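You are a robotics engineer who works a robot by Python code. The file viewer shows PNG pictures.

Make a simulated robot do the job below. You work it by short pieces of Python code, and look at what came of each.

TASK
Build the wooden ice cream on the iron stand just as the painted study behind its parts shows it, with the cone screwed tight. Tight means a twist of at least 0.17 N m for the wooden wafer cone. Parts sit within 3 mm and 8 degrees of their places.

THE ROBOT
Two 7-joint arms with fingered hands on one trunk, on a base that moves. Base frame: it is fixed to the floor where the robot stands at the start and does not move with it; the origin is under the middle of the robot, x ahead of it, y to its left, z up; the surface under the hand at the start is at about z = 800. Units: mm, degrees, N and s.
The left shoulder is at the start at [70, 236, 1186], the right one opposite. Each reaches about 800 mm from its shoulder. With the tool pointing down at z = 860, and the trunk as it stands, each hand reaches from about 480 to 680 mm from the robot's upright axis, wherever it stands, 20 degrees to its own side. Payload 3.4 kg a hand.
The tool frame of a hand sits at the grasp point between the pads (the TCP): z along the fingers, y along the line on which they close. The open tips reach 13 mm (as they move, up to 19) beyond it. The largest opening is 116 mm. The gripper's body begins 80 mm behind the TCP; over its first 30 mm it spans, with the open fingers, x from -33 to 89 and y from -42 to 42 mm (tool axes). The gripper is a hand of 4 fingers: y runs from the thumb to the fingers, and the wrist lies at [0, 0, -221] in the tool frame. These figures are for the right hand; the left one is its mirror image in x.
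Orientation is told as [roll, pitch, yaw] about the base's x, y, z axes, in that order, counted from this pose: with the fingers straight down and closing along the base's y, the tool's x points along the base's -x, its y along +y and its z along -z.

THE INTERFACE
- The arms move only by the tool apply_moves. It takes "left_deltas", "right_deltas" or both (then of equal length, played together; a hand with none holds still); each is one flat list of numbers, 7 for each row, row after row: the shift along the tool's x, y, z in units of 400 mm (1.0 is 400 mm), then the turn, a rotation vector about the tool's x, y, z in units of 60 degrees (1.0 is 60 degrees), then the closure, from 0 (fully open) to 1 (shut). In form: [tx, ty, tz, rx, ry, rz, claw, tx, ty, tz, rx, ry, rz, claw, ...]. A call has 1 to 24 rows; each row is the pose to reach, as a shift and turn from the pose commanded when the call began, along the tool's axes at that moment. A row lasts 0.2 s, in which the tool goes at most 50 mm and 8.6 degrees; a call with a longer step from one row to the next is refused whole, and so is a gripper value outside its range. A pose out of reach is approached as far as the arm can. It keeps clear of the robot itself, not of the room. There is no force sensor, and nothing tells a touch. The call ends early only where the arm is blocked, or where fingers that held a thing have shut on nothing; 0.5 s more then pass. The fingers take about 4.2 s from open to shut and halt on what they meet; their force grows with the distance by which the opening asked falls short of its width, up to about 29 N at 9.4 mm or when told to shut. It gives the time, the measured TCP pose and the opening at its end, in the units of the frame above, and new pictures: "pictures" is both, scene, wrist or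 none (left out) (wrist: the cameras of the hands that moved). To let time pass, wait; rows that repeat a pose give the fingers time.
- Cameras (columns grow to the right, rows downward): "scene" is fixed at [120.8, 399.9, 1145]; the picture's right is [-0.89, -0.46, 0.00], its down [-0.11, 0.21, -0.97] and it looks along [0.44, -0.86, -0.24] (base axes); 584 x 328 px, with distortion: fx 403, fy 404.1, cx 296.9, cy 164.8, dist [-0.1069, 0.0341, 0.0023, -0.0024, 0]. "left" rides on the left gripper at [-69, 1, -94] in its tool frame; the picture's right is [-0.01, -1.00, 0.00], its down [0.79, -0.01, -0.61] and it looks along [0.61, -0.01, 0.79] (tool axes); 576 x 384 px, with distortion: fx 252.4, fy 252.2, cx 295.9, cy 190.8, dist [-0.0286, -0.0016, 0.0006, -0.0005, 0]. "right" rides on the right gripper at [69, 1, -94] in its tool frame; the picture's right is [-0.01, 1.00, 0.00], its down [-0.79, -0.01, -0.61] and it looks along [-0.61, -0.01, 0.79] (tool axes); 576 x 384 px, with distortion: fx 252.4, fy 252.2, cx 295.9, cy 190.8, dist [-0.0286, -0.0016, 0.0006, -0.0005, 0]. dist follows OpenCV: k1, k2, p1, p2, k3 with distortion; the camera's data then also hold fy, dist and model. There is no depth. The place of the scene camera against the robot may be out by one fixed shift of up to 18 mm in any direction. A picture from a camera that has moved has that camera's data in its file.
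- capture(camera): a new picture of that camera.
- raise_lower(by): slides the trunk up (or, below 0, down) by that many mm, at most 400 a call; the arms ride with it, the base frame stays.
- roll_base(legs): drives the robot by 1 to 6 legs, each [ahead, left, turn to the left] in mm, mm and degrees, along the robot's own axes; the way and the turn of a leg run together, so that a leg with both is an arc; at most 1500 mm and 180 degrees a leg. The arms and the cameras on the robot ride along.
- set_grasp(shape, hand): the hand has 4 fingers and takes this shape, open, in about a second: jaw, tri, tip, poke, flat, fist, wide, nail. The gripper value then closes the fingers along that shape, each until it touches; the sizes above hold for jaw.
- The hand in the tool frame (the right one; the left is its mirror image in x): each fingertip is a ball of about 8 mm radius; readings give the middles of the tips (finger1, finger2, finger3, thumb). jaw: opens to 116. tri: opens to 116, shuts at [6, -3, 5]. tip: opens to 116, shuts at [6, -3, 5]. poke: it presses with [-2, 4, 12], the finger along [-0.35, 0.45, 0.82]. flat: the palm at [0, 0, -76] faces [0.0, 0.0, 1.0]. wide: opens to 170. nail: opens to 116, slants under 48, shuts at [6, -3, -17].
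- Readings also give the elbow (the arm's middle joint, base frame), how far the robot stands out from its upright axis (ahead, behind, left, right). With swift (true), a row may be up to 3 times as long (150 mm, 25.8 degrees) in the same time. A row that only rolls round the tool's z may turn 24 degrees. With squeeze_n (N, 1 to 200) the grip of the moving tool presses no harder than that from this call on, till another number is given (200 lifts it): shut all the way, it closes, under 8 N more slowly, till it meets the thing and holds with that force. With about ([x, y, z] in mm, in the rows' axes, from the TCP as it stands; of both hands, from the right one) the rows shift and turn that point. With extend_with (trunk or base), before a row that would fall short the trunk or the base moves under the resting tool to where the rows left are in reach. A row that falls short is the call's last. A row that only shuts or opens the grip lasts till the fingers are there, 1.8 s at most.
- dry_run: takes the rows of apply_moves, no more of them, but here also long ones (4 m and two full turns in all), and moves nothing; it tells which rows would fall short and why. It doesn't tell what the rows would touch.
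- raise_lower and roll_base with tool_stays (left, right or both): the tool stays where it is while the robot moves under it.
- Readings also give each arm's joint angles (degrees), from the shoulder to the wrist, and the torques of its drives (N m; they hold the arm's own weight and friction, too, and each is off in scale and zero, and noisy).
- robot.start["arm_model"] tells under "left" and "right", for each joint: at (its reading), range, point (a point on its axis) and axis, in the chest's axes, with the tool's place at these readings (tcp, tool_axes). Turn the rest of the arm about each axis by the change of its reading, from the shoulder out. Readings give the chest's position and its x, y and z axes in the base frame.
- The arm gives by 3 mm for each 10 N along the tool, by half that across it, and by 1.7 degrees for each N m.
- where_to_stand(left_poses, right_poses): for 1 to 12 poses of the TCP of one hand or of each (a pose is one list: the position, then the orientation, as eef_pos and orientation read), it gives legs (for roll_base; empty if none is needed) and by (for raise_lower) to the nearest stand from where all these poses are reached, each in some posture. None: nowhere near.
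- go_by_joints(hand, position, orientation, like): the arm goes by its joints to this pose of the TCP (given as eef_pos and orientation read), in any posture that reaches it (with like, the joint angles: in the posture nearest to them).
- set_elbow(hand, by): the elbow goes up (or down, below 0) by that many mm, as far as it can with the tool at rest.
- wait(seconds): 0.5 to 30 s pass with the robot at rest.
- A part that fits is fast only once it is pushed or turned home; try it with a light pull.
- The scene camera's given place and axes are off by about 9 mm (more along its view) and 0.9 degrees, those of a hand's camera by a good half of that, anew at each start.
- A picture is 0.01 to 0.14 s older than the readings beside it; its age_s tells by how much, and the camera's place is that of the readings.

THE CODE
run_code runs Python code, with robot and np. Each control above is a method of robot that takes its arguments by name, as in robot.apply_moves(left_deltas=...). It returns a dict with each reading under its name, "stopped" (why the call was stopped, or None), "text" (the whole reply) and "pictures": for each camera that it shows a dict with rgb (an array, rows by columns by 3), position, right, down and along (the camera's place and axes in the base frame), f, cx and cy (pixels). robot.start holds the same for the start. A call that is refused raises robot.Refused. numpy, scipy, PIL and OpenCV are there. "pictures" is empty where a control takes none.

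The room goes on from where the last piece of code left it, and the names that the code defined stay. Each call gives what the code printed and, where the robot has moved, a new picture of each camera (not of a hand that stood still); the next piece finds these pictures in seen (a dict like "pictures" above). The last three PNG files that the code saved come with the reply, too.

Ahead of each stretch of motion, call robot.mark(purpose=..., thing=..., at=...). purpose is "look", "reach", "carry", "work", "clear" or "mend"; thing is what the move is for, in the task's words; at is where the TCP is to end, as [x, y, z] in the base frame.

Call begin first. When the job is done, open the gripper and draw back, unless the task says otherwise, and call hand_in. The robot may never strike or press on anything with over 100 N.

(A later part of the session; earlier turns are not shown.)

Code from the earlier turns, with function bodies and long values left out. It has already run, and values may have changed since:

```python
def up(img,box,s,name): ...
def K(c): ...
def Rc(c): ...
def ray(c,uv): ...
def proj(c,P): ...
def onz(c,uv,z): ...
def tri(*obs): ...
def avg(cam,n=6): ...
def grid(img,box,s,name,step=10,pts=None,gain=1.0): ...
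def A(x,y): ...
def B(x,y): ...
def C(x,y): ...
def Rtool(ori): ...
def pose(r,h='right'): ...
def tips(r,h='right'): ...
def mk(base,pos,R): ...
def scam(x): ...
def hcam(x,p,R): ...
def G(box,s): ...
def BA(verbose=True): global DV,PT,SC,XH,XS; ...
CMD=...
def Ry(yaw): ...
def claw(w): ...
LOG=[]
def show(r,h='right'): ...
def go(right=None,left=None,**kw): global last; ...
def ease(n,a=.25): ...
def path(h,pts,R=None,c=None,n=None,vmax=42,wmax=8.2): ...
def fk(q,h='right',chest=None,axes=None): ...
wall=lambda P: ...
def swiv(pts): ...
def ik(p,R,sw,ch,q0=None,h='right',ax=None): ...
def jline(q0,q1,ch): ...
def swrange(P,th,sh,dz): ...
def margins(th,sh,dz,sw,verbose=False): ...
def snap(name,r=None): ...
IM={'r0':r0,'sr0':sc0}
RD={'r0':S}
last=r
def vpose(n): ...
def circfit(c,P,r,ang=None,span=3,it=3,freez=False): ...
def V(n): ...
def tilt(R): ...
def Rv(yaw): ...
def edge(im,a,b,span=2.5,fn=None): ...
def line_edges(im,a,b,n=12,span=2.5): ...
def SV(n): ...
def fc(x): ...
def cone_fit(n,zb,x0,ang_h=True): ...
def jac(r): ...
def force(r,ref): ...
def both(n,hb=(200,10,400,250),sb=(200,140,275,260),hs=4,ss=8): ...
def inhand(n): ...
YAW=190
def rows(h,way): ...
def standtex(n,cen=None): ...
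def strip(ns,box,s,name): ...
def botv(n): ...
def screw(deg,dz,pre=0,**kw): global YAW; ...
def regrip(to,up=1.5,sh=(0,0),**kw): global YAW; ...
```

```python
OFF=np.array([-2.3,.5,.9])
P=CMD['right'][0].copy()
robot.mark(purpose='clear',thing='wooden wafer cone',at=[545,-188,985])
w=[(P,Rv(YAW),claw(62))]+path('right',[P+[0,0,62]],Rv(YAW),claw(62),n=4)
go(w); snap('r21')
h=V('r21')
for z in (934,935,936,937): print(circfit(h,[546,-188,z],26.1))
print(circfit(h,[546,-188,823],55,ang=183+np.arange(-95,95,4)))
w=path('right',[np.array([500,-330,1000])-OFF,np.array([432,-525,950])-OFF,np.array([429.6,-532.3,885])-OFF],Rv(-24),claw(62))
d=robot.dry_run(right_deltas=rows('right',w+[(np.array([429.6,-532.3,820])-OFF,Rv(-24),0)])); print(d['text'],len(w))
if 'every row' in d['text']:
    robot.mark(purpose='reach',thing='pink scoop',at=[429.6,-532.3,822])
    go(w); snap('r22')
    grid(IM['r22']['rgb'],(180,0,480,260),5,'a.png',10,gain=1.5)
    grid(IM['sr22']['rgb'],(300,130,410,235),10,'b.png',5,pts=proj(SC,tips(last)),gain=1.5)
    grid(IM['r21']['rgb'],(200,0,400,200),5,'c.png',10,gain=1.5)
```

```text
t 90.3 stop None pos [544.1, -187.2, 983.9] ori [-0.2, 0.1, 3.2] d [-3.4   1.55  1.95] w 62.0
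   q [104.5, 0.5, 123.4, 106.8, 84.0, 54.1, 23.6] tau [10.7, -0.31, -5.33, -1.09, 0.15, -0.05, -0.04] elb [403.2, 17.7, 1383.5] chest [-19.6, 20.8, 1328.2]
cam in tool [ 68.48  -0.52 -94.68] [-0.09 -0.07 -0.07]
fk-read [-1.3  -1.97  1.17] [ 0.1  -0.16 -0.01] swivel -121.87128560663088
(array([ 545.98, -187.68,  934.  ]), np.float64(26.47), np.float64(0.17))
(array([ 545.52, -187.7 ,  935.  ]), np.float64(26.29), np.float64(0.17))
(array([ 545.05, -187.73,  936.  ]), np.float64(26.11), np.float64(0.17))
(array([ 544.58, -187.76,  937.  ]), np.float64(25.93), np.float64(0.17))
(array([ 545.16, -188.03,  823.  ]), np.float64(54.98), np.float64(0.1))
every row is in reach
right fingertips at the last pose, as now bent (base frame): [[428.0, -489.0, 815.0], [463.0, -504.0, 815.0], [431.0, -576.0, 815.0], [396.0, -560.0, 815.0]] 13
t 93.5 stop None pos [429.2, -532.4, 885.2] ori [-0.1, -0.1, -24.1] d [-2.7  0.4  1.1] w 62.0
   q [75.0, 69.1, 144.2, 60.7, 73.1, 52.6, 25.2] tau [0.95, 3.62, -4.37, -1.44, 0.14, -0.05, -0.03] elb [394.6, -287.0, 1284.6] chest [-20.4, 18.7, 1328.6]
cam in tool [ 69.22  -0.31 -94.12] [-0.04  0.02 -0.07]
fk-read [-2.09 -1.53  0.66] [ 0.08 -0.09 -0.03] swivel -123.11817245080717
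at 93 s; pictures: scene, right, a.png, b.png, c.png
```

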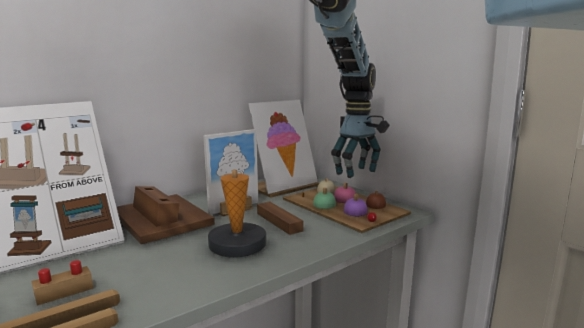

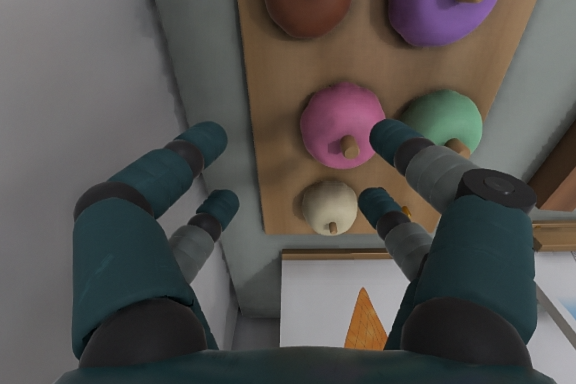

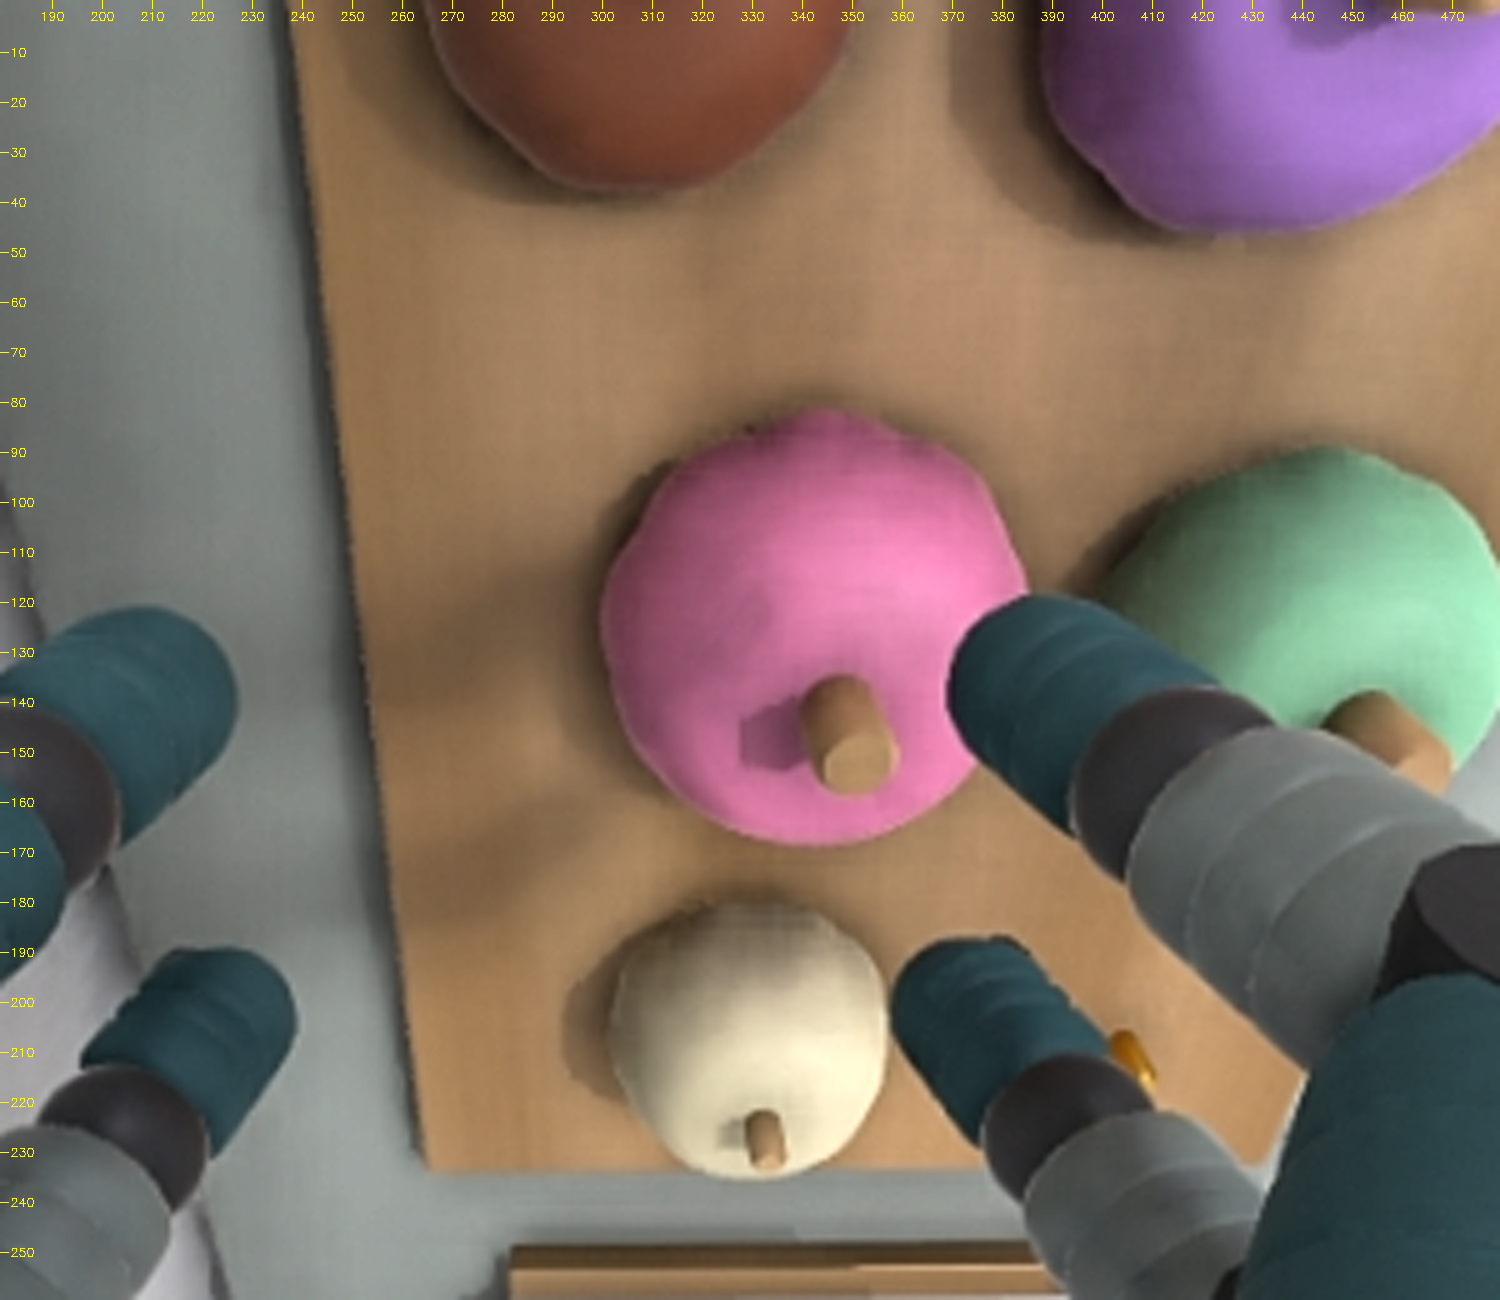

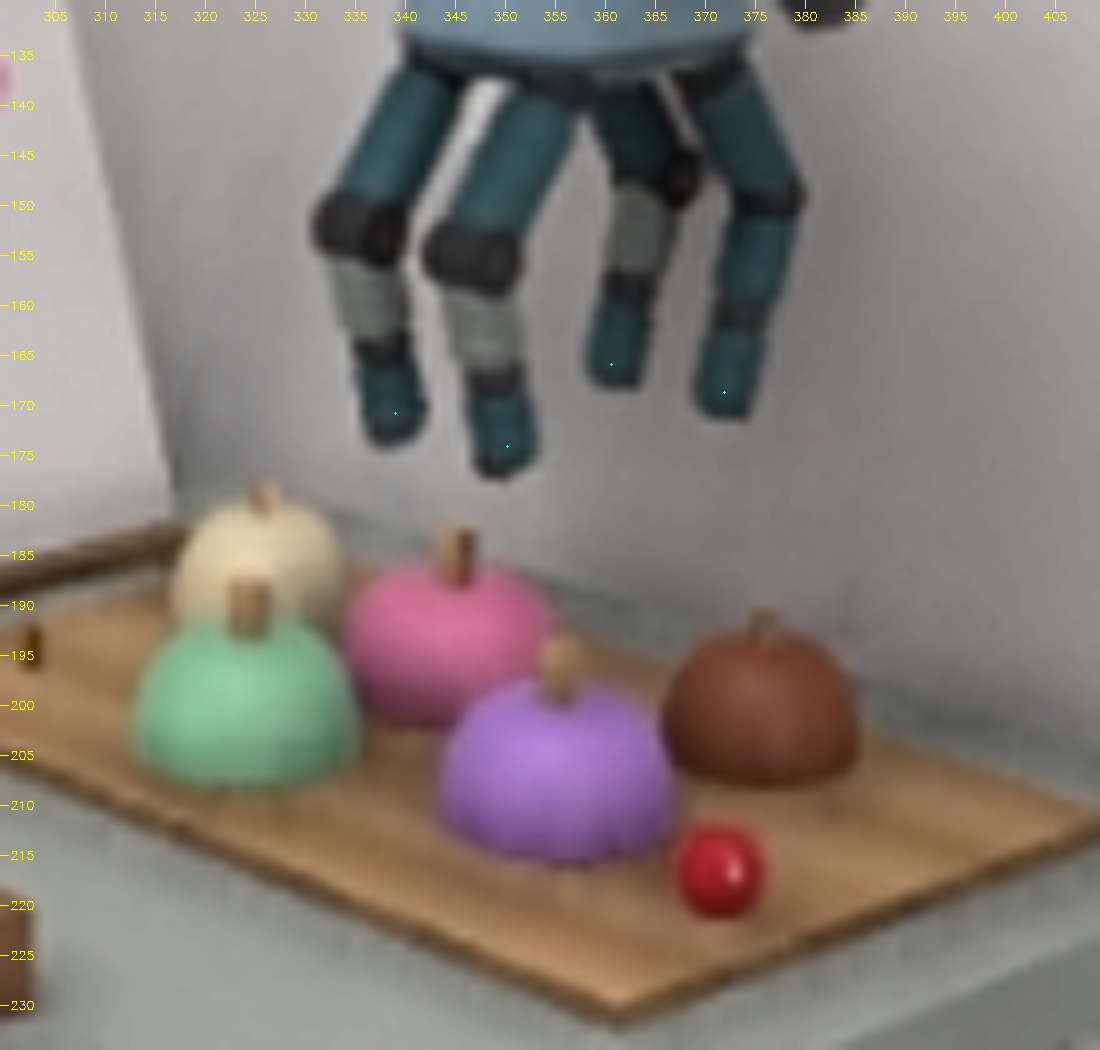

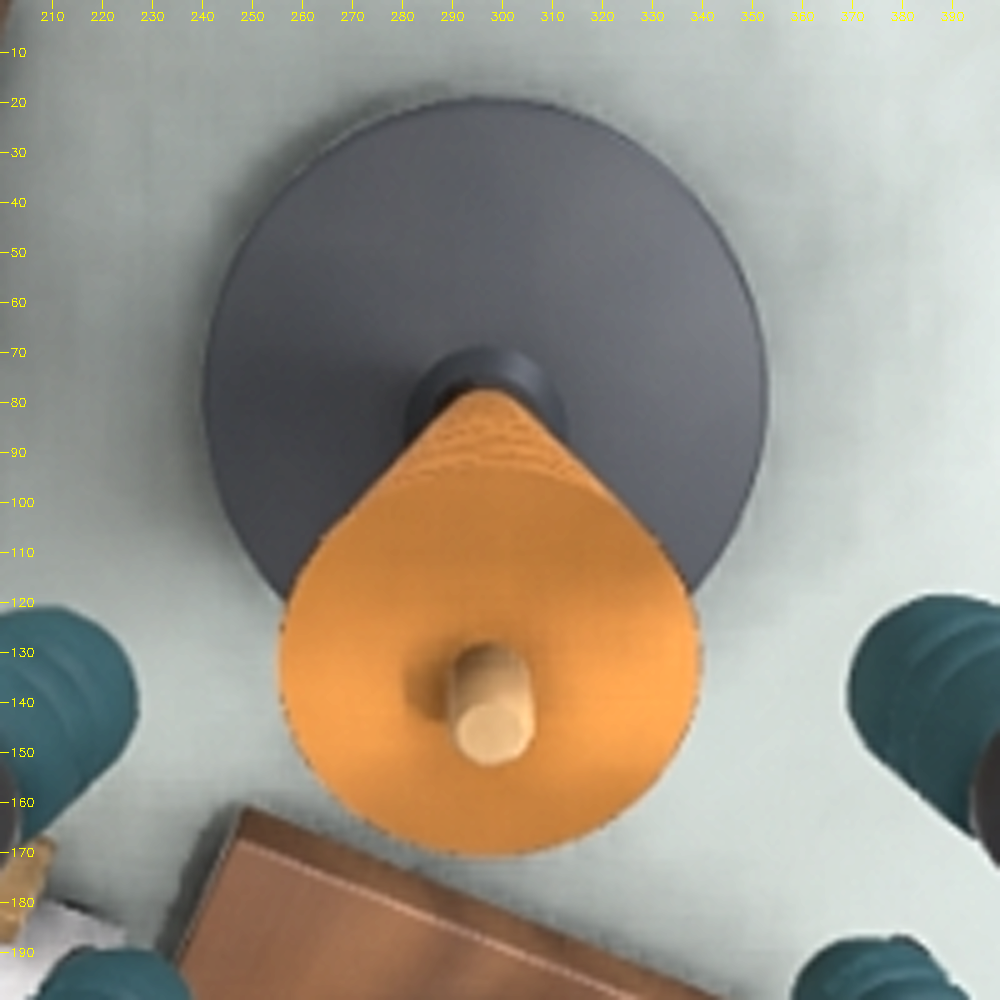

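```python
IM['snow']=avg('scene',5); IM['now']=avg('right',5)
strip(['sr0','sr21','sr22','snow'],(305,170,395,230),4,'a.png')
print(np.abs(IM['now']['rgb'].astype(float)-IM['r22']['rgb'])[80:170,300:390].mean())
h=V('r22'); ga=G((180,0),5); gb=G((300,130),10)
print('pink peg',tri((h,ga(856,764)),(SC,gb(454,529))),onz(h,ga(856,764),851.8),onz(h,ga(838,705),839.2))
print('cream peg',onz(h,ga(768,1160),846.5),PT['creampeg'])
for z in (809,812,815): print(circfit(h,[*onz(h,ga(856,764),851.8)[:2],z],29,ang=156+np.arange(-70,110,5)))
for uv in [(150,0),(175,85),(200,170),(225,258)]: print('wall',wall(onz(h,uv,800)))
print(last['right_fingertips'])
```

```text
1.9915637860082305
pink peg (array([ 446.54, -506.33,  851.8 ]), array([0.68, 0.68])) [ 445.75 -506.43  851.8 ] [ 444.51 -506.08  839.2 ]
cream peg [ 509.99 -539.44  846.5 ] [ 510.42 -539.42  846.52]
(array([ 447.29, -506.45,  809.  ]), np.float64(29.58), np.float64(0.23))
(array([ 445.91, -506.43,  812.  ]), np.float64(29.07), np.float64(0.23))
(array([ 444.5 , -506.41,  815.  ]), np.float64(28.55), np.float64(0.22))
wall -3.3362905299079664
wall -2.6518676620710195
wall -2.3095467923856035
wall -3.5078537951488613
[[18.7, 39.3, 5.1], [-19.4, 38.9, 5.3], [-19.2, -38.7, 5.4], [18.7, -39.0, 4.9]]
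at 93 s; pictures: a.png
```

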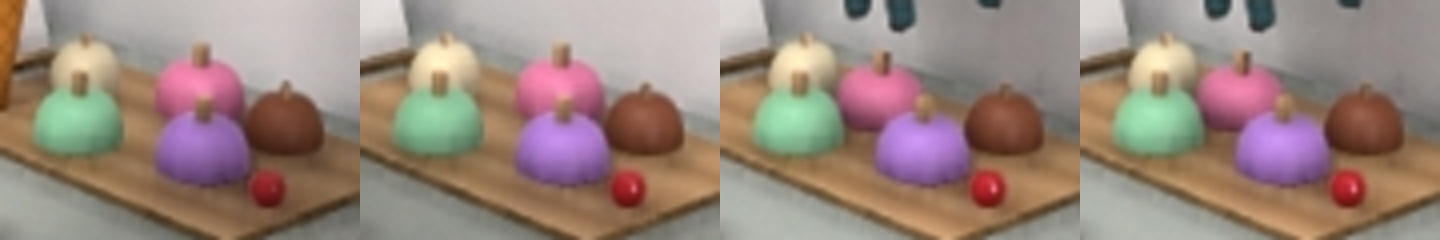

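```python
things={'pink':(445.8,-506.4,29),'green':(476.3,-446.8,27.5),'cream':(510.2,-539.4,23.5),'purple':(395.5,-435,28),'brown':(365.9,-497.8,24),'cherry':(346.8,-402.7,10)}
def clear(name,yaw,wd):
    c=np.array(things[name][:2]); R=Ry(yaw); m=99
    for sx in (-19,19):
        for sy in (-1,1):
            t=c+(R@[sx,sy*(wd/2+8),0])[:2]
            for n,(x,y,r) in things.items():
                if n!=name: m=min(m,np.hypot(t[0]-x,t[1]-y)-r-8.5)
    return round(float(m),1)
print([(y,clear('pink',y,60)) for y in range(-120,70,6)])
print(onz(h,ga(1378,720),838.5))
```

```text
[(-120, 5.5), (-114, 5.4), (-108, 2.3), (-102, -0.1), (-96, -1.7), (-90, -2.1), (-84, -1.5), (-78, -2.8), (-72, -6.2), (-66, -9.0), (-60, -10.8), (-54, -11.5), (-48, -11.0), (-42, -9.2), (-36, -6.6), (-30, -3.2), (-24, -3.3), (-18, -6.7), (-12, -9.3), (-6, -11.0), (0, -11.5), (6, -10.8), (12, -8.9), (18, -6.1), (24, -2.6), (30, -1.5), (36, -2.1), (42, -1.6), (48, -0.1), (54, 2.4), (60, 5.5), (66, 5.4)]
[ 475.21 -444.25  838.5 ]
at 93 s; pictures: none, as the robot has not moved
```

```python
OFF=np.array([-2.5,.3,1.0]); TL=np.array([.1,-.1])
tg=np.array([445.8,-506.4,868])
robot.mark(purpose='reach',thing='pink scoop',at=[445.8,-506.4,822])
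go(path('right',[tg-OFF],Rv(-117),claw(60))); snap('r23')
grid(IM['r23']['rgb'],(160,20,440,260),5,'a.png',10,gain=1.5,pts=proj(V('r23'),[[445.8,-506.4,851.8]]))
grid(IM['sr23']['rgb'],(300,130,410,235),10,'b.png',5,pts=proj(SC,tips(last)),gain=1.5)
print(vpose('r23')[0],tilt(vpose('r23')[1]))
```

```text
t 97.0 stop None pos [446.4, -507.3, 867.4] ori [0.0, 0.0, -117.1] d [-1.9 -0.6  0.4] w 60.3
   q [70.7, 62.4, 144.6, 62.5, 80.0, 52.9, 118.9] tau [2.1, 4.38, -4.49, -1.27, 0.05, 0.1, -0.1] elb [405.6, -262.7, 1270.1] chest [-20.4, 18.8, 1328.6]
cam in tool [ 69.86   0.2  -95.8 ] [ 0.1  -0.05  0.02]
fk-read [-2.33  0.28  1.26] [ 0.06 -0.16  0.07] swivel -118.18928631334963
[ 446.36 -506.79  868.1 ] [-0.05  0.03]
at 97 s; pictures: scene, right, a.png, b.png
```

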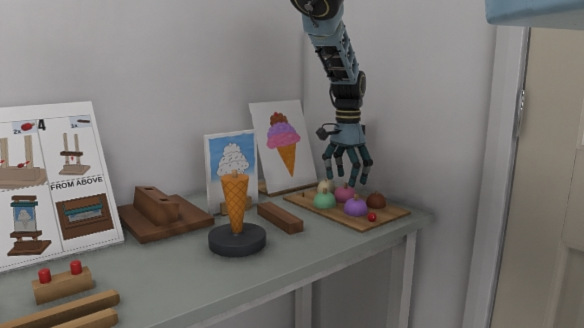

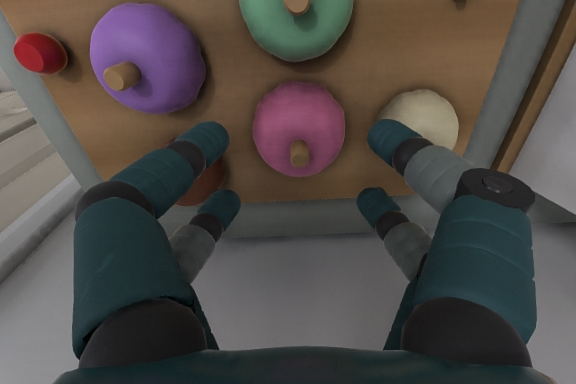

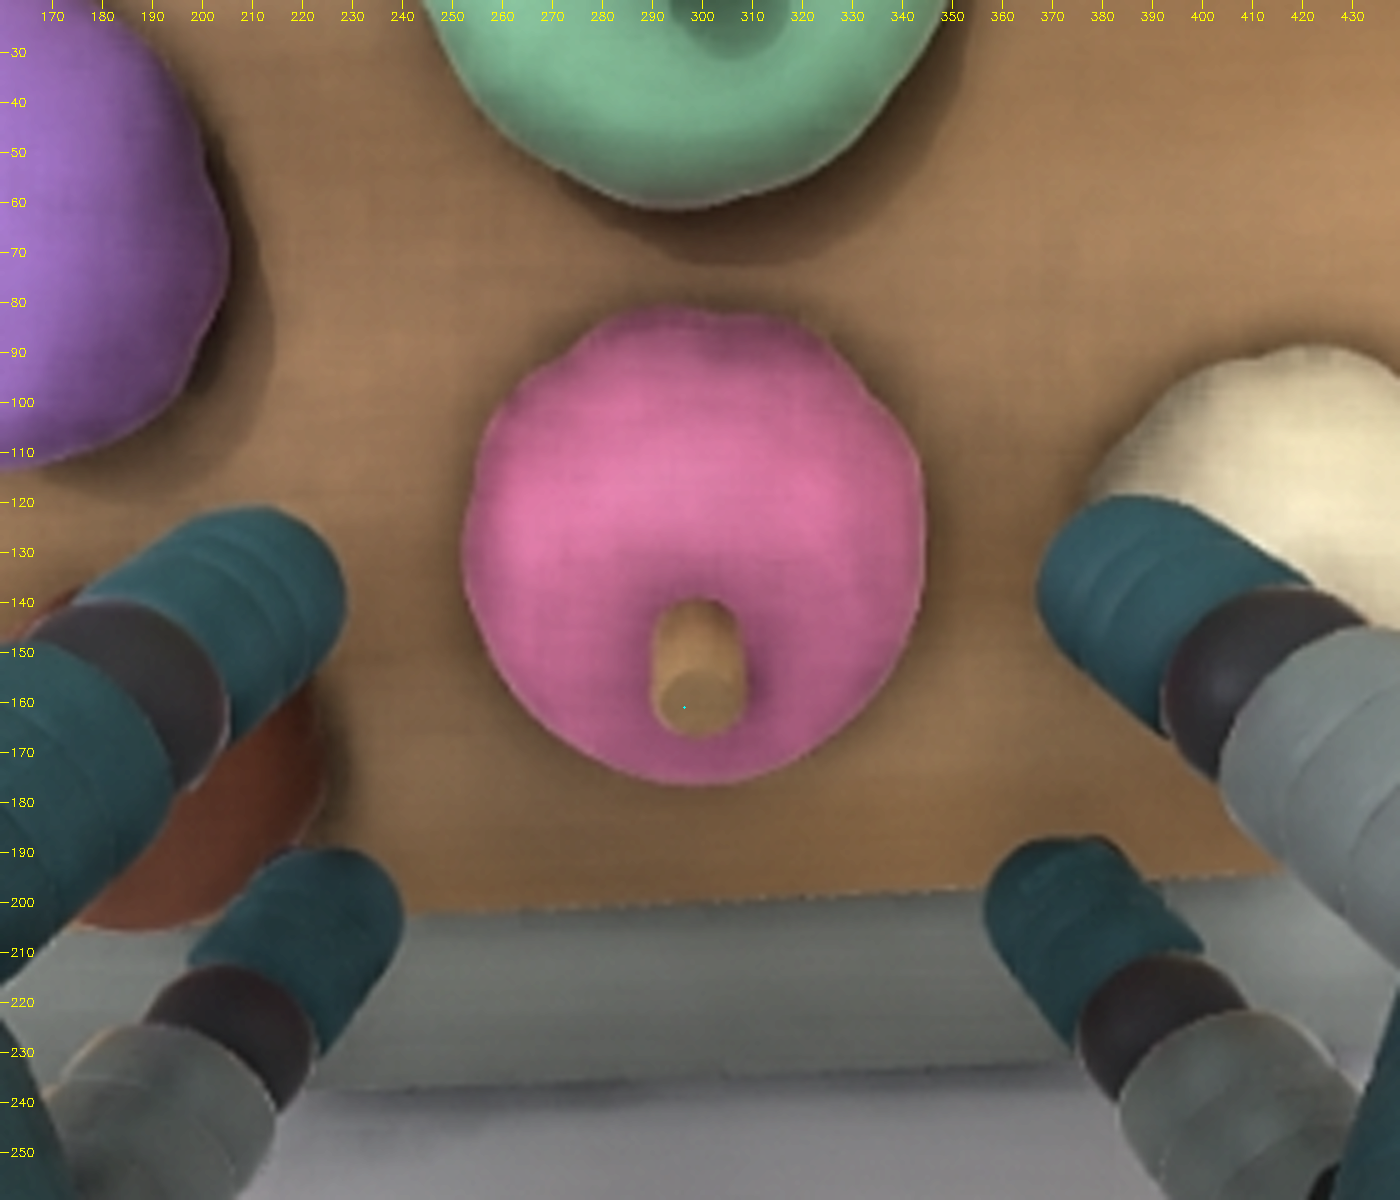

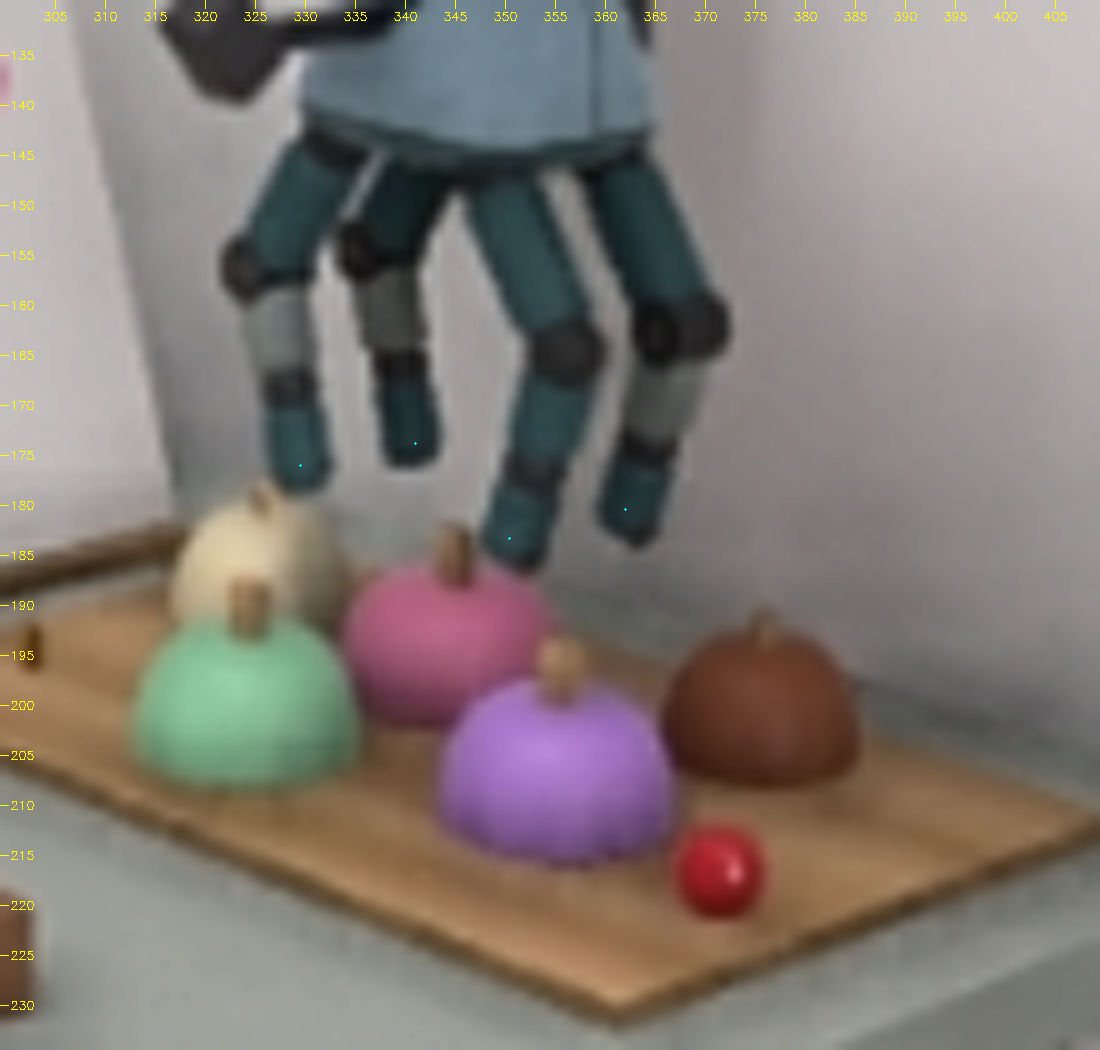

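```python
ga=G((160,20),5); print(onz(V('r23'),ga(699,704),851.8))
P=CMD['right'][0]+[.6,0,-45.8]
w=path('right',[P],n=5); w+=[(P,w[-1][1],1.)]
robot.mark(purpose='reach',thing='pink scoop',at=[447,-506.8,822])
go(w,squeeze_n=14); snap('r24'); print(last['right_fingertips'])
grid(IM['r24']['rgb'],(190,90,410,270),6,'a.png',10,gain=1.5)
grid(IM['sr24']['rgb'],(300,130,410,235),10,'b.png',5,pts=proj(SC,tips(last)),gain=1.5)
print(vpose('r24')[0],tilt(vpose('r24')[1]))
```

```text
[ 447.31 -506.84  851.8 ]
t 100.0 stop None pos [446.9, -505.5, 821.8] ori [-0.2, -0.3, -117.1] d [-2.   1.2  0.6] w 40.6
   q [43.2, 51.7, 146.4, 52.0, 103.0, 61.2, 124.0] tau [1.93, 9.58, -4.75, 0.63, 0.08, 0.08, -0.04] elb [386.1, -245.4, 1194.2] chest [-20.1, 20.0, 1326.4]
cam in tool [ 69.34   0.68 -93.17] [-0.15 -0.05 -0.15]
fk-read [-2.94  0.15  0.96] [ 0.01 -0.22  0.03] swivel -91.22677046643888
[[19.2, 29.1, 3.8], [-18.5, 26.2, 4.3], [-19.4, -28.5, 4.6], [17.9, -26.3, 3.2]]
[ 447.08 -505.4   821.18] [-0.25 -0.2 ]
at 100 s; pictures: scene, right, a.png, b.png
```

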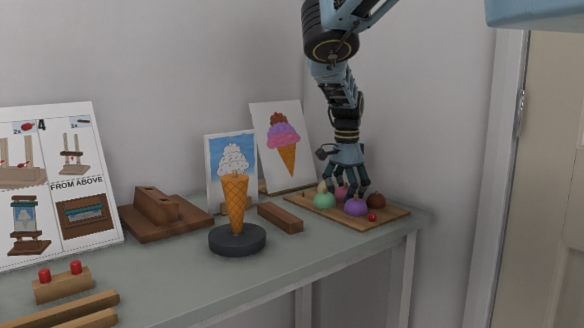

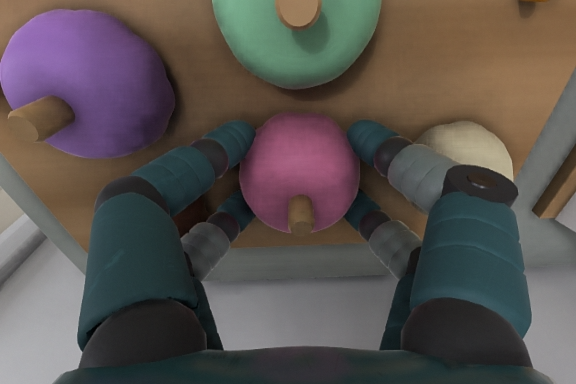

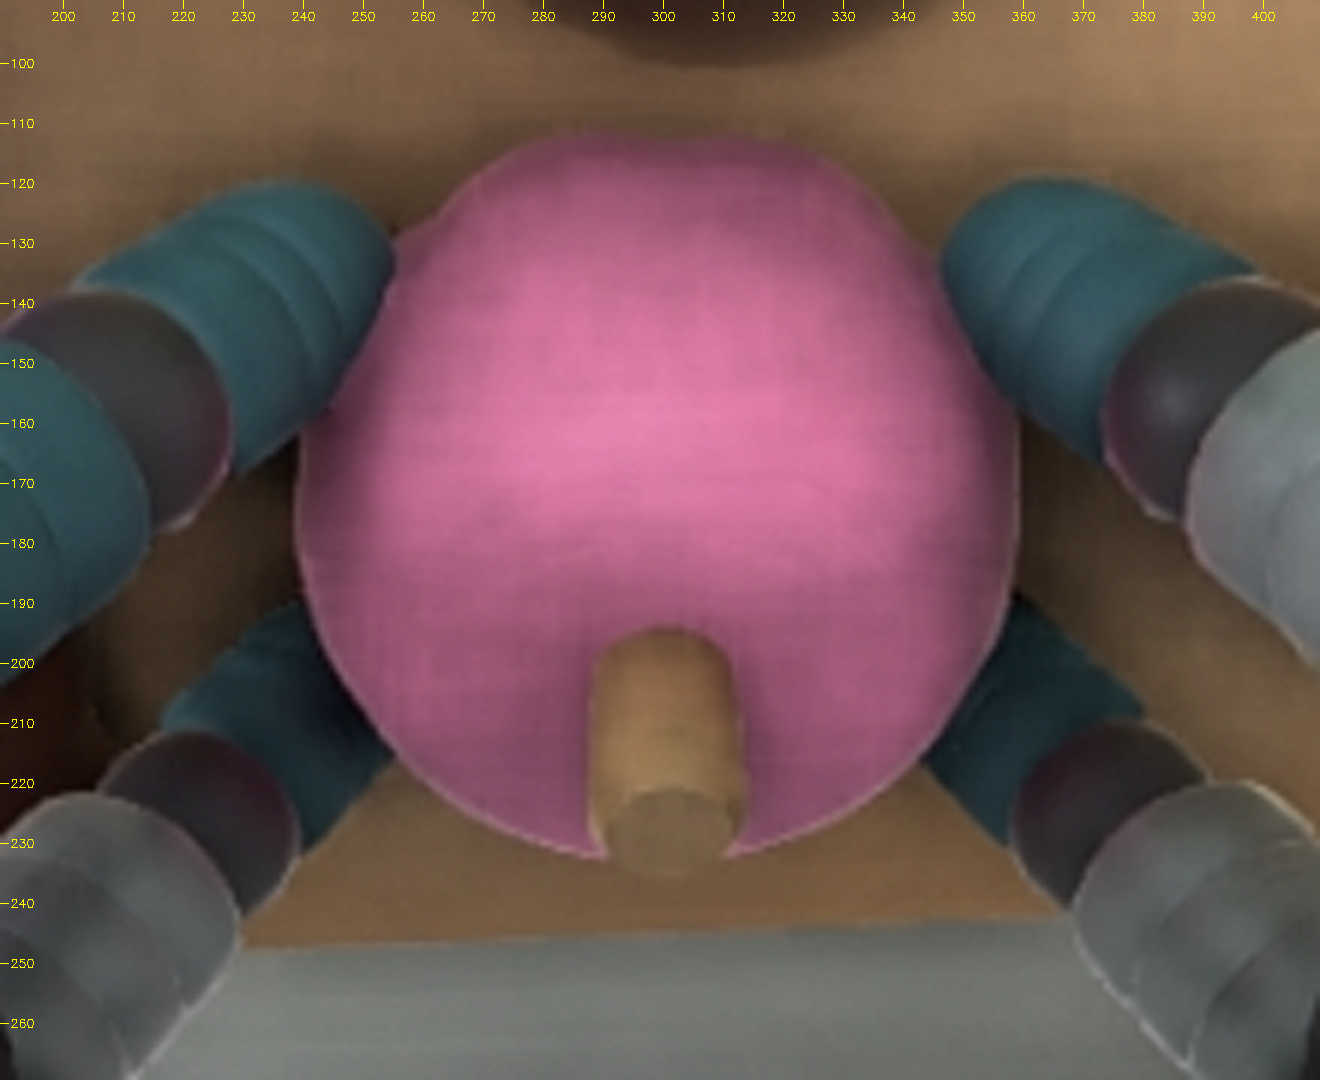

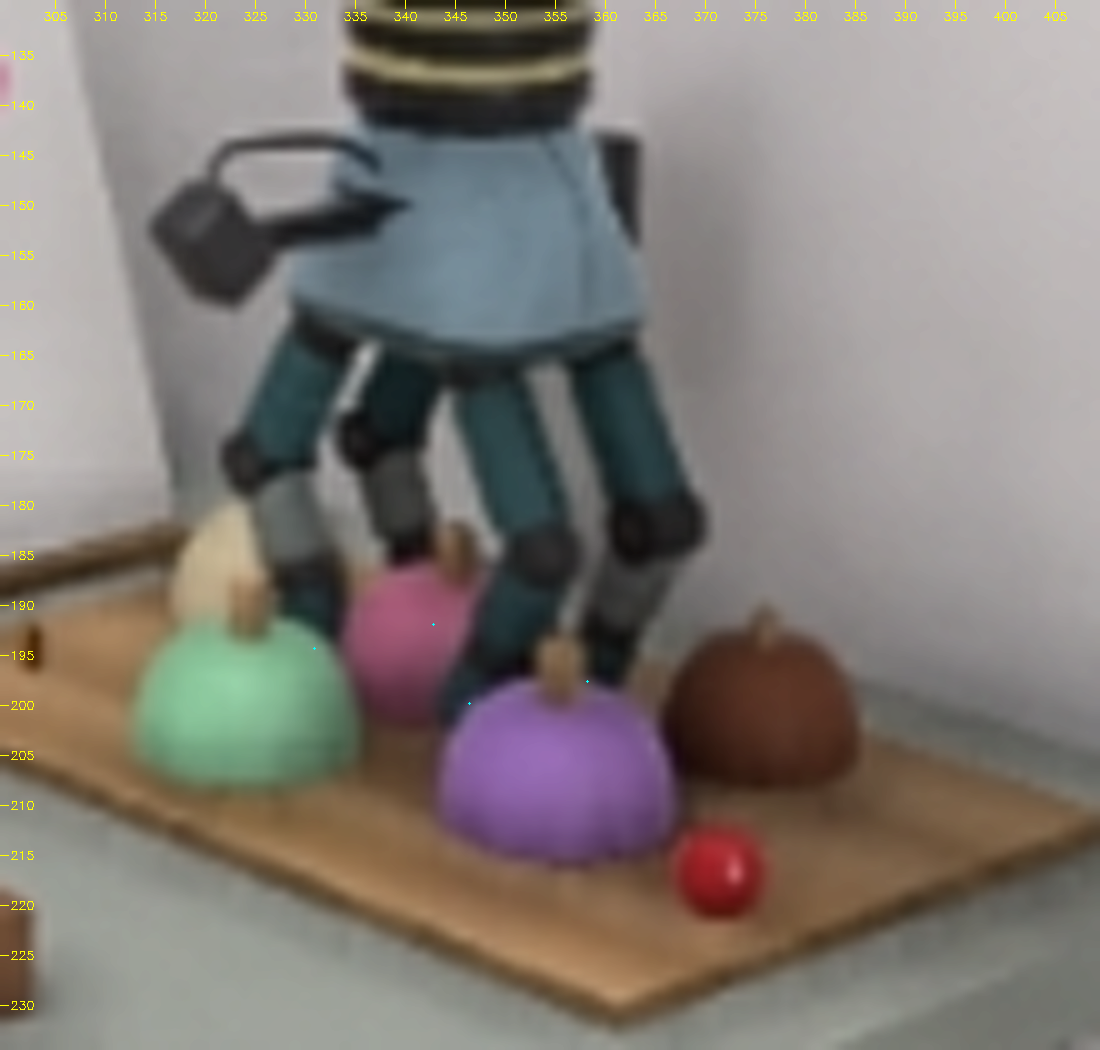

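```python
HT=hcam(XH,np.zeros(3),np.eye(3)); ga=G((190,90),6)
print('peg in tool',onz(HT,ga(670,833),-30.2), 'r21 tcp',vpose('r21')[0],LOG[-4][0])
AX=np.array([548.1,-189.0])
o=(Rv(-125)@onz(HT,ga(670,833),-30.2))[:2]; print(o)
tg=np.r_[AX-o,972-1.2]
w=path('right',[CMD['right'][0]+[0,0,130],[520,-260,1020],tg+[0,0,30],tg],Rv(-125),1.,vmax=45)
d=robot.dry_run(right_deltas=rows('right',w)); print(d['text'],len(w))
if 'every row' in d['text']:
    robot.mark(purpose='carry',thing='pink scoop',at=[545.2,-187.8,951])
    go(w); snap('r25'); print(last['right_fingertips'])
    grid(IM['r25']['rgb'],(200,0,400,260),5,'a.png',10,gain=1.5)
    grid(IM['sr25']['rgb'],(200,120,275,200),14,'b.png',5,pts=proj(SC,tips(last)),gain=1.5)
```

```text
peg in tool [ -1.33   1.01 -30.2 ] r21 tcp [ 544.39 -187.71  984.04] [ 547.5  -188.75  981.95]
[ 0.01 -1.61]
every row is in reach
right fingertips at the last pose, as now bent (base frame): [[580.0, -188.0, 968.0], [557.0, -218.0, 968.0], [512.0, -186.0, 968.0], [535.0, -156.0, 969.0]] 14
t 103.3 stop None pos [545.2, -185.4, 970.8] ori [0.1, -0.1, -124.7] d [-2.89  1.99  0.  ] w 38.5
   q [84.5, -8.8, 109.2, 105.9, 101.3, 72.3, 152.7] tau [11.18, 0.46, -6.42, 0.9, 0.14, 0.01, -0.12] elb [382.3, 55.8, 1290.2] chest [-20.6, 21.1, 1327.5]
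cam in tool [ 70.3    0.39 -94.22] [ 0.01 -0.03 -0.03]
fk-read [-2.83 -0.18  2.58] [ 0.13 -0.13 -0.01] swivel -96.70699469257622
[[19.2, 29.1, 3.8], [-19.4, 23.7, 4.2], [-19.4, -28.5, 4.6], [19.3, -23.8, 2.5]]
at 103 s; pictures: scene, right, a.png, b.png
```

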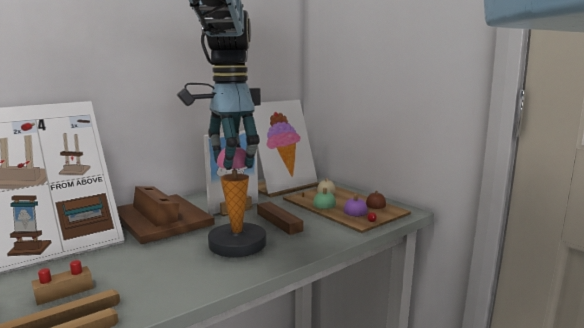

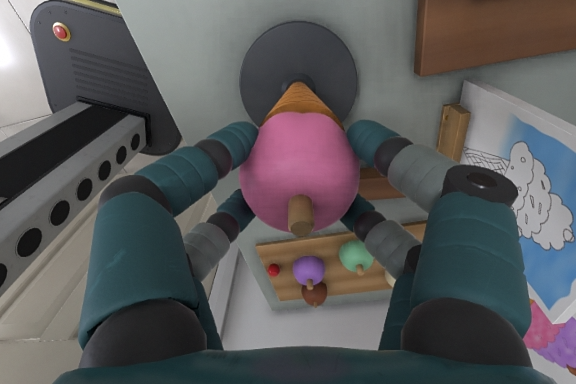

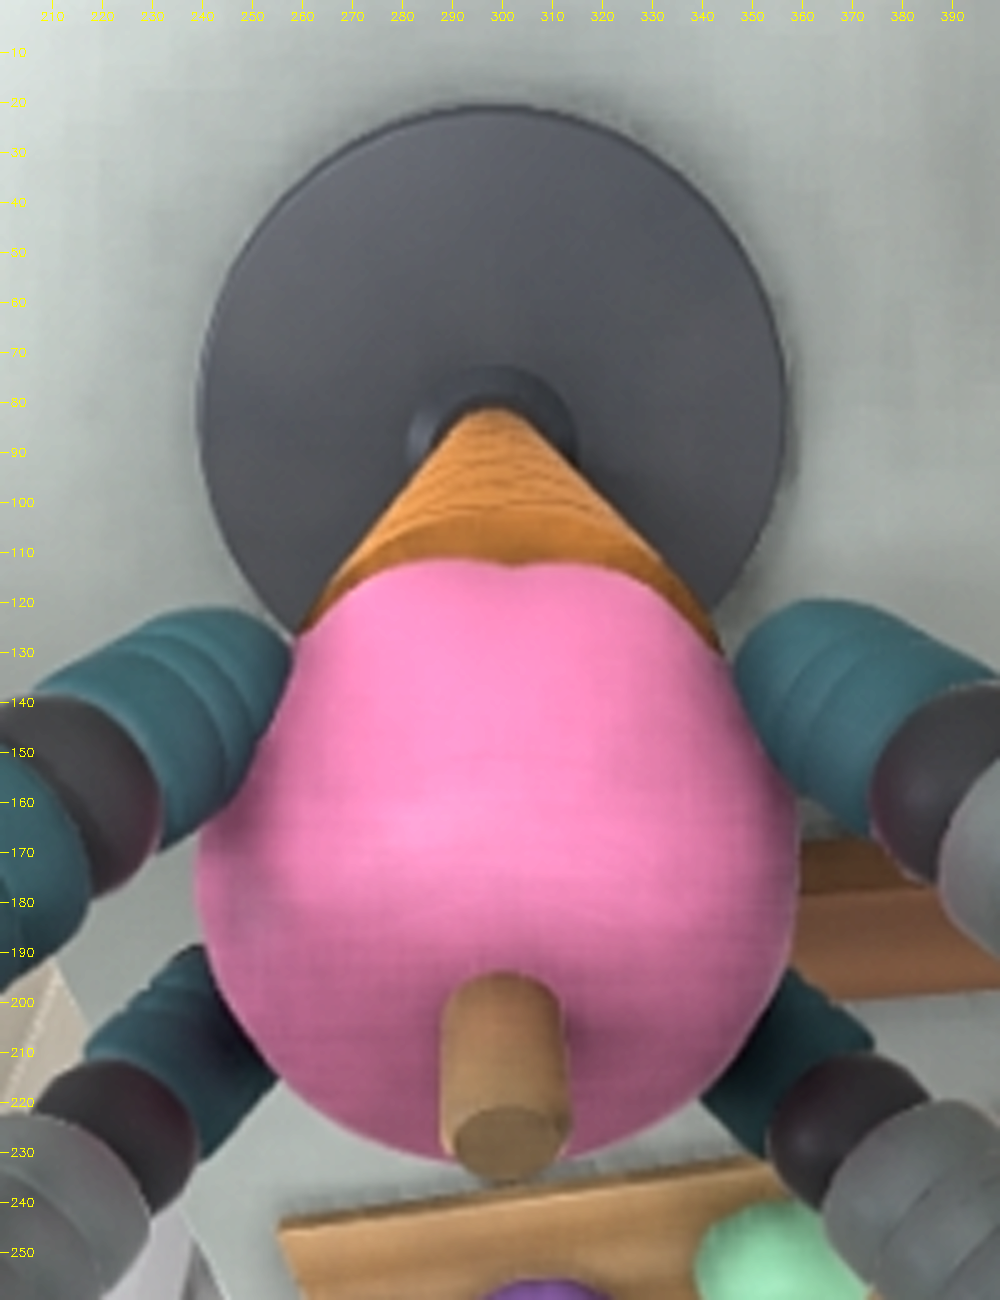

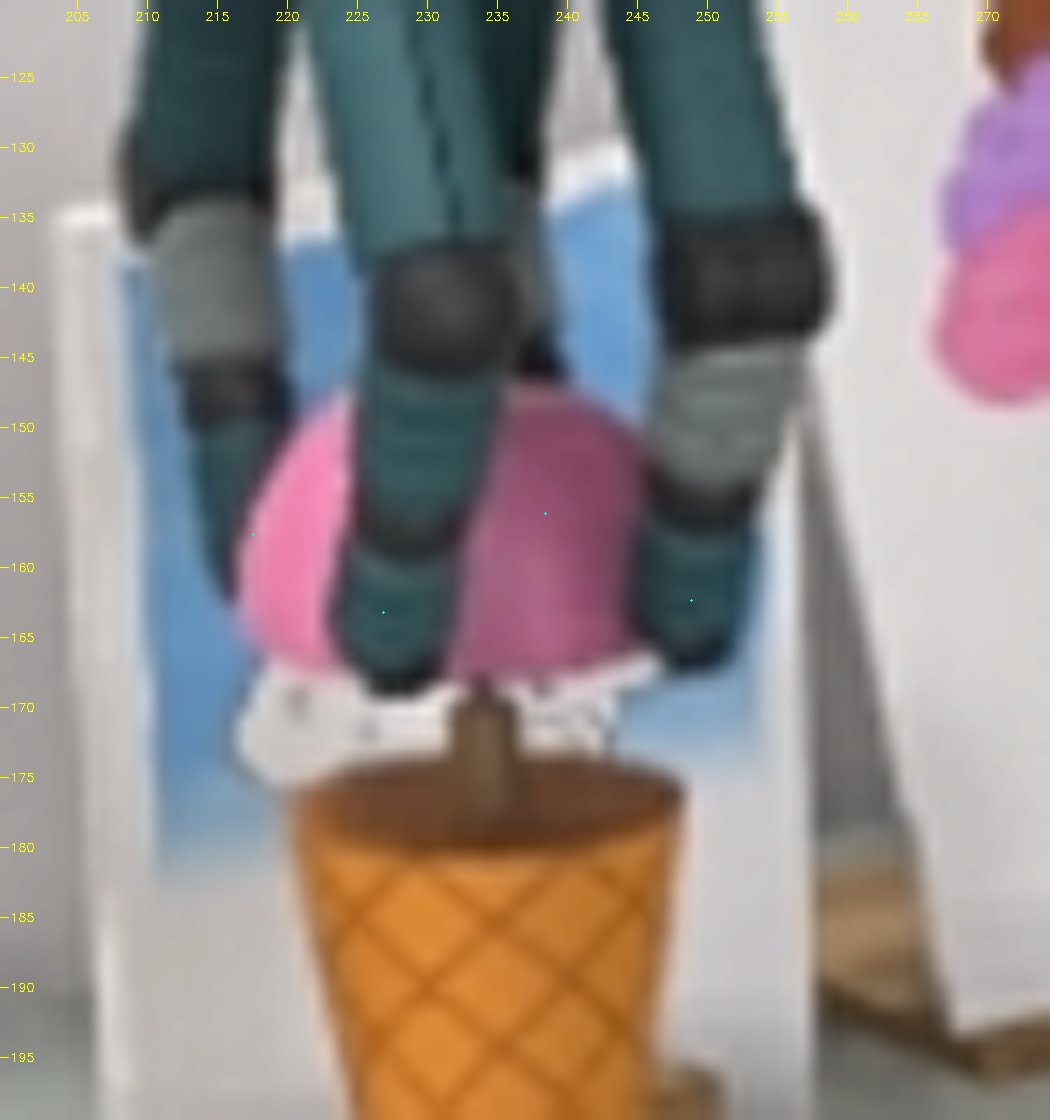

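```python
def standrel(n):
    h=V(n); p,R=vpose(n)
    P,r,e=circfit(h,[545.2,-187.8,823],55,ang=RD[n]['right_orientation'][2]+180+np.arange(-100,100,4)); P2=h['position']+(P-h['position'])*55/r
    print('stand',P,r,e,'rel tcp',P2-p,P-p); return (P2+P)/2-p
def domefit(c,C0,r,angs,span=4):
    o=c['position']; a=(C0-o)/np.linalg.norm(C0-o); al=np.arcsin(r/np.linalg.norm(C0-o))
    for sp in (span,2):
        e1=c['right']-a*(a@c['right']); e1/=np.linalg.norm(e1); e2=np.cross(a,e1); D=[]; uc=proj(c,o+a*100)[0]
        for t in np.radians(angs):
            u=proj(c,o+100*(a*np.cos(al)+np.sin(al)*(e1*np.cos(t)+e2*np.sin(t))))[0]
            D.append(ray(c,edge(c['rgb'],u,u-uc,sp))[1])
        D=np.array(D); v=np.linalg.lstsq(D,np.ones(len(D)),rcond=None)[0]; a=v/np.linalg.norm(v); al=np.arccos(1/np.linalg.norm(v))
    return o,a,al,np.std(np.arccos(D@a))*252
angs=np.r_[np.arange(-5,70,4),np.arange(110,186,4)]
F={}
for n,C0 in (('r22',[446,-506.5,814]),('r23',[447.2,-506.8,814]),('r24',[447.4,-506.8,814])):
    F[n]=domefit(V(n),np.array(C0,float),27.5,angs[angs>45] if n=='r22' else angs); o,a,al,sd=F[n]
    for z in (812,814,816):
        t=(z-o[2])/a[2]; print(n,o+a*t,t*np.sin(al),sd)
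p,R=vpose('r25'); o,a,al,sd=domefit(V('r25'),p+[0,-1,-8],27.5,angs)
for z in (-6,-8,-10):
    t=(p[2]+z-o[2])/a[2]; print('dome rel',o+a*t-p,t*np.sin(al),sd)
ga=G((200,0),5); print('peg rel',onz(V('r25'),ga(506,1145),p[2]+30.3)-p)
s=standrel('r25'); print(p,tilt(R))
print(circfit(V('r25'),[*(p+s)[:2],935.7],26.1,ang=55+np.arange(-55,55,3),span=2)[0]-p)
s=SV('r25'); print('scene peg u',np.mean([e[0] for e in line_edges(s['rgb'],(231.5,170.5),(231.5,172.5),3,1.5)+line_edges(s['rgb'],(236.5,170.5),(236.5,172.5),3,1.5)]),proj(s,[545.2,-187.8,944]),'left edge',edge(s['rgb'],(216.5,161),(1,0)))
```

```text
r22 [ 447.21 -506.03  812.  ] 29.807030949121188 0.2683543028689572
r22 [ 446.27 -506.02  814.  ] 29.45470343366195 0.2683543028689572
r22 [ 445.32 -506.01  816.  ] 29.10237591820271 0.2683543028689572
r23 [ 446.61 -507.93  812.  ] 29.414333628965608 0.19543122673418953
r23 [ 447.   -507.13  814.  ] 29.028160248520702 0.19543122673418953
r23 [ 447.4  -506.33  816.  ] 28.6419868680758 0.19543122673418953
r24 [ 446.06 -508.82  812.  ] 29.638579874477976 0.23820607247425532
r24 [ 446.66 -507.61  814.  ] 29.074380468377527 0.23820607247425532
r24 [ 447.27 -506.39  816.  ] 28.510181062277077 0.23820607247425532
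dome rel [ 0.05 -1.02 -6.  ] 28.699066284252037 0.2794299074604352
dome rel [-0.7  -2.13 -8.  ] 29.261054610252156 0.2794299074604352
dome rel [ -1.44  -3.24 -10.  ] 29.823042936252268 0.2794299074604352
peg rel [-0.08 -1.49 30.3 ]
stand [ 545.96 -186.86  823.  ] 54.97 0.08 rel tcp [   0.47   -2.11 -147.83] [   0.49   -2.08 -147.7 ]
[ 545.48 -184.79  970.7 ] [ 0.03 -0.12]
[  1.68  -1.05 -35.  ]
scene peg u 234.0932565362252 [[234.12 171.84]] left edge [216.66 161.  ]
at 103 s; pictures: none, as the robot has not moved
```

```python
free=last
P=CMD['right'][0]+[.4,-.6,0]; Z0=P.copy()
robot.mark(purpose='carry',thing='pink scoop',at=[545.6,-186,952])
go([(P+[0,0,-dz],Rv(-125),1.) for dz in (3,6,8.5,11,13.5,16,18)],squeeze_n=24); force(last,free); snap('r26'); standrel('r26'); print(last['right_fingertips'])
both('r26',sb=(200,120,275,240))
```

```text
t 105.3 stop None pos [545.7, -188.3, 954.0] ori [0.1, -0.2, -125.2] d [-2.79 -0.31  1.2 ] w 38.9
   q [82.7, -7.7, 110.8, 103.8, 102.9, 70.7, 153.3] tau [11.51, 0.57, -6.26, 0.39, 0.34, 0.26, -0.1] elb [382.6, 47.4, 1283.5] chest [-20.8, 20.8, 1327.5]
dtau [ 0.33  0.11  0.16 -0.51  0.2   0.25  0.02] force by hand [ 0.4   1.08 -0.11]
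cam in tool [ 69.61   1.12 -93.94] [ 0.07 -0.05 -0.05]
fk-read [-2.32  0.39  1.77] [ 0.12 -0.16  0.07] swivel -96.60884823281503
stand [ 546.17 -188.57  823.  ] 55.11 0.09 rel tcp [   0.19   -0.28 -130.31] [   0.11   -0.39 -130.77]
[[19.2, 28.1, 3.3], [-19.0, 26.0, 4.0], [-18.5, -26.8, 4.3], [20.2, -24.4, 3.2]]
at 105 s; pictures: scene, right, a.png
```

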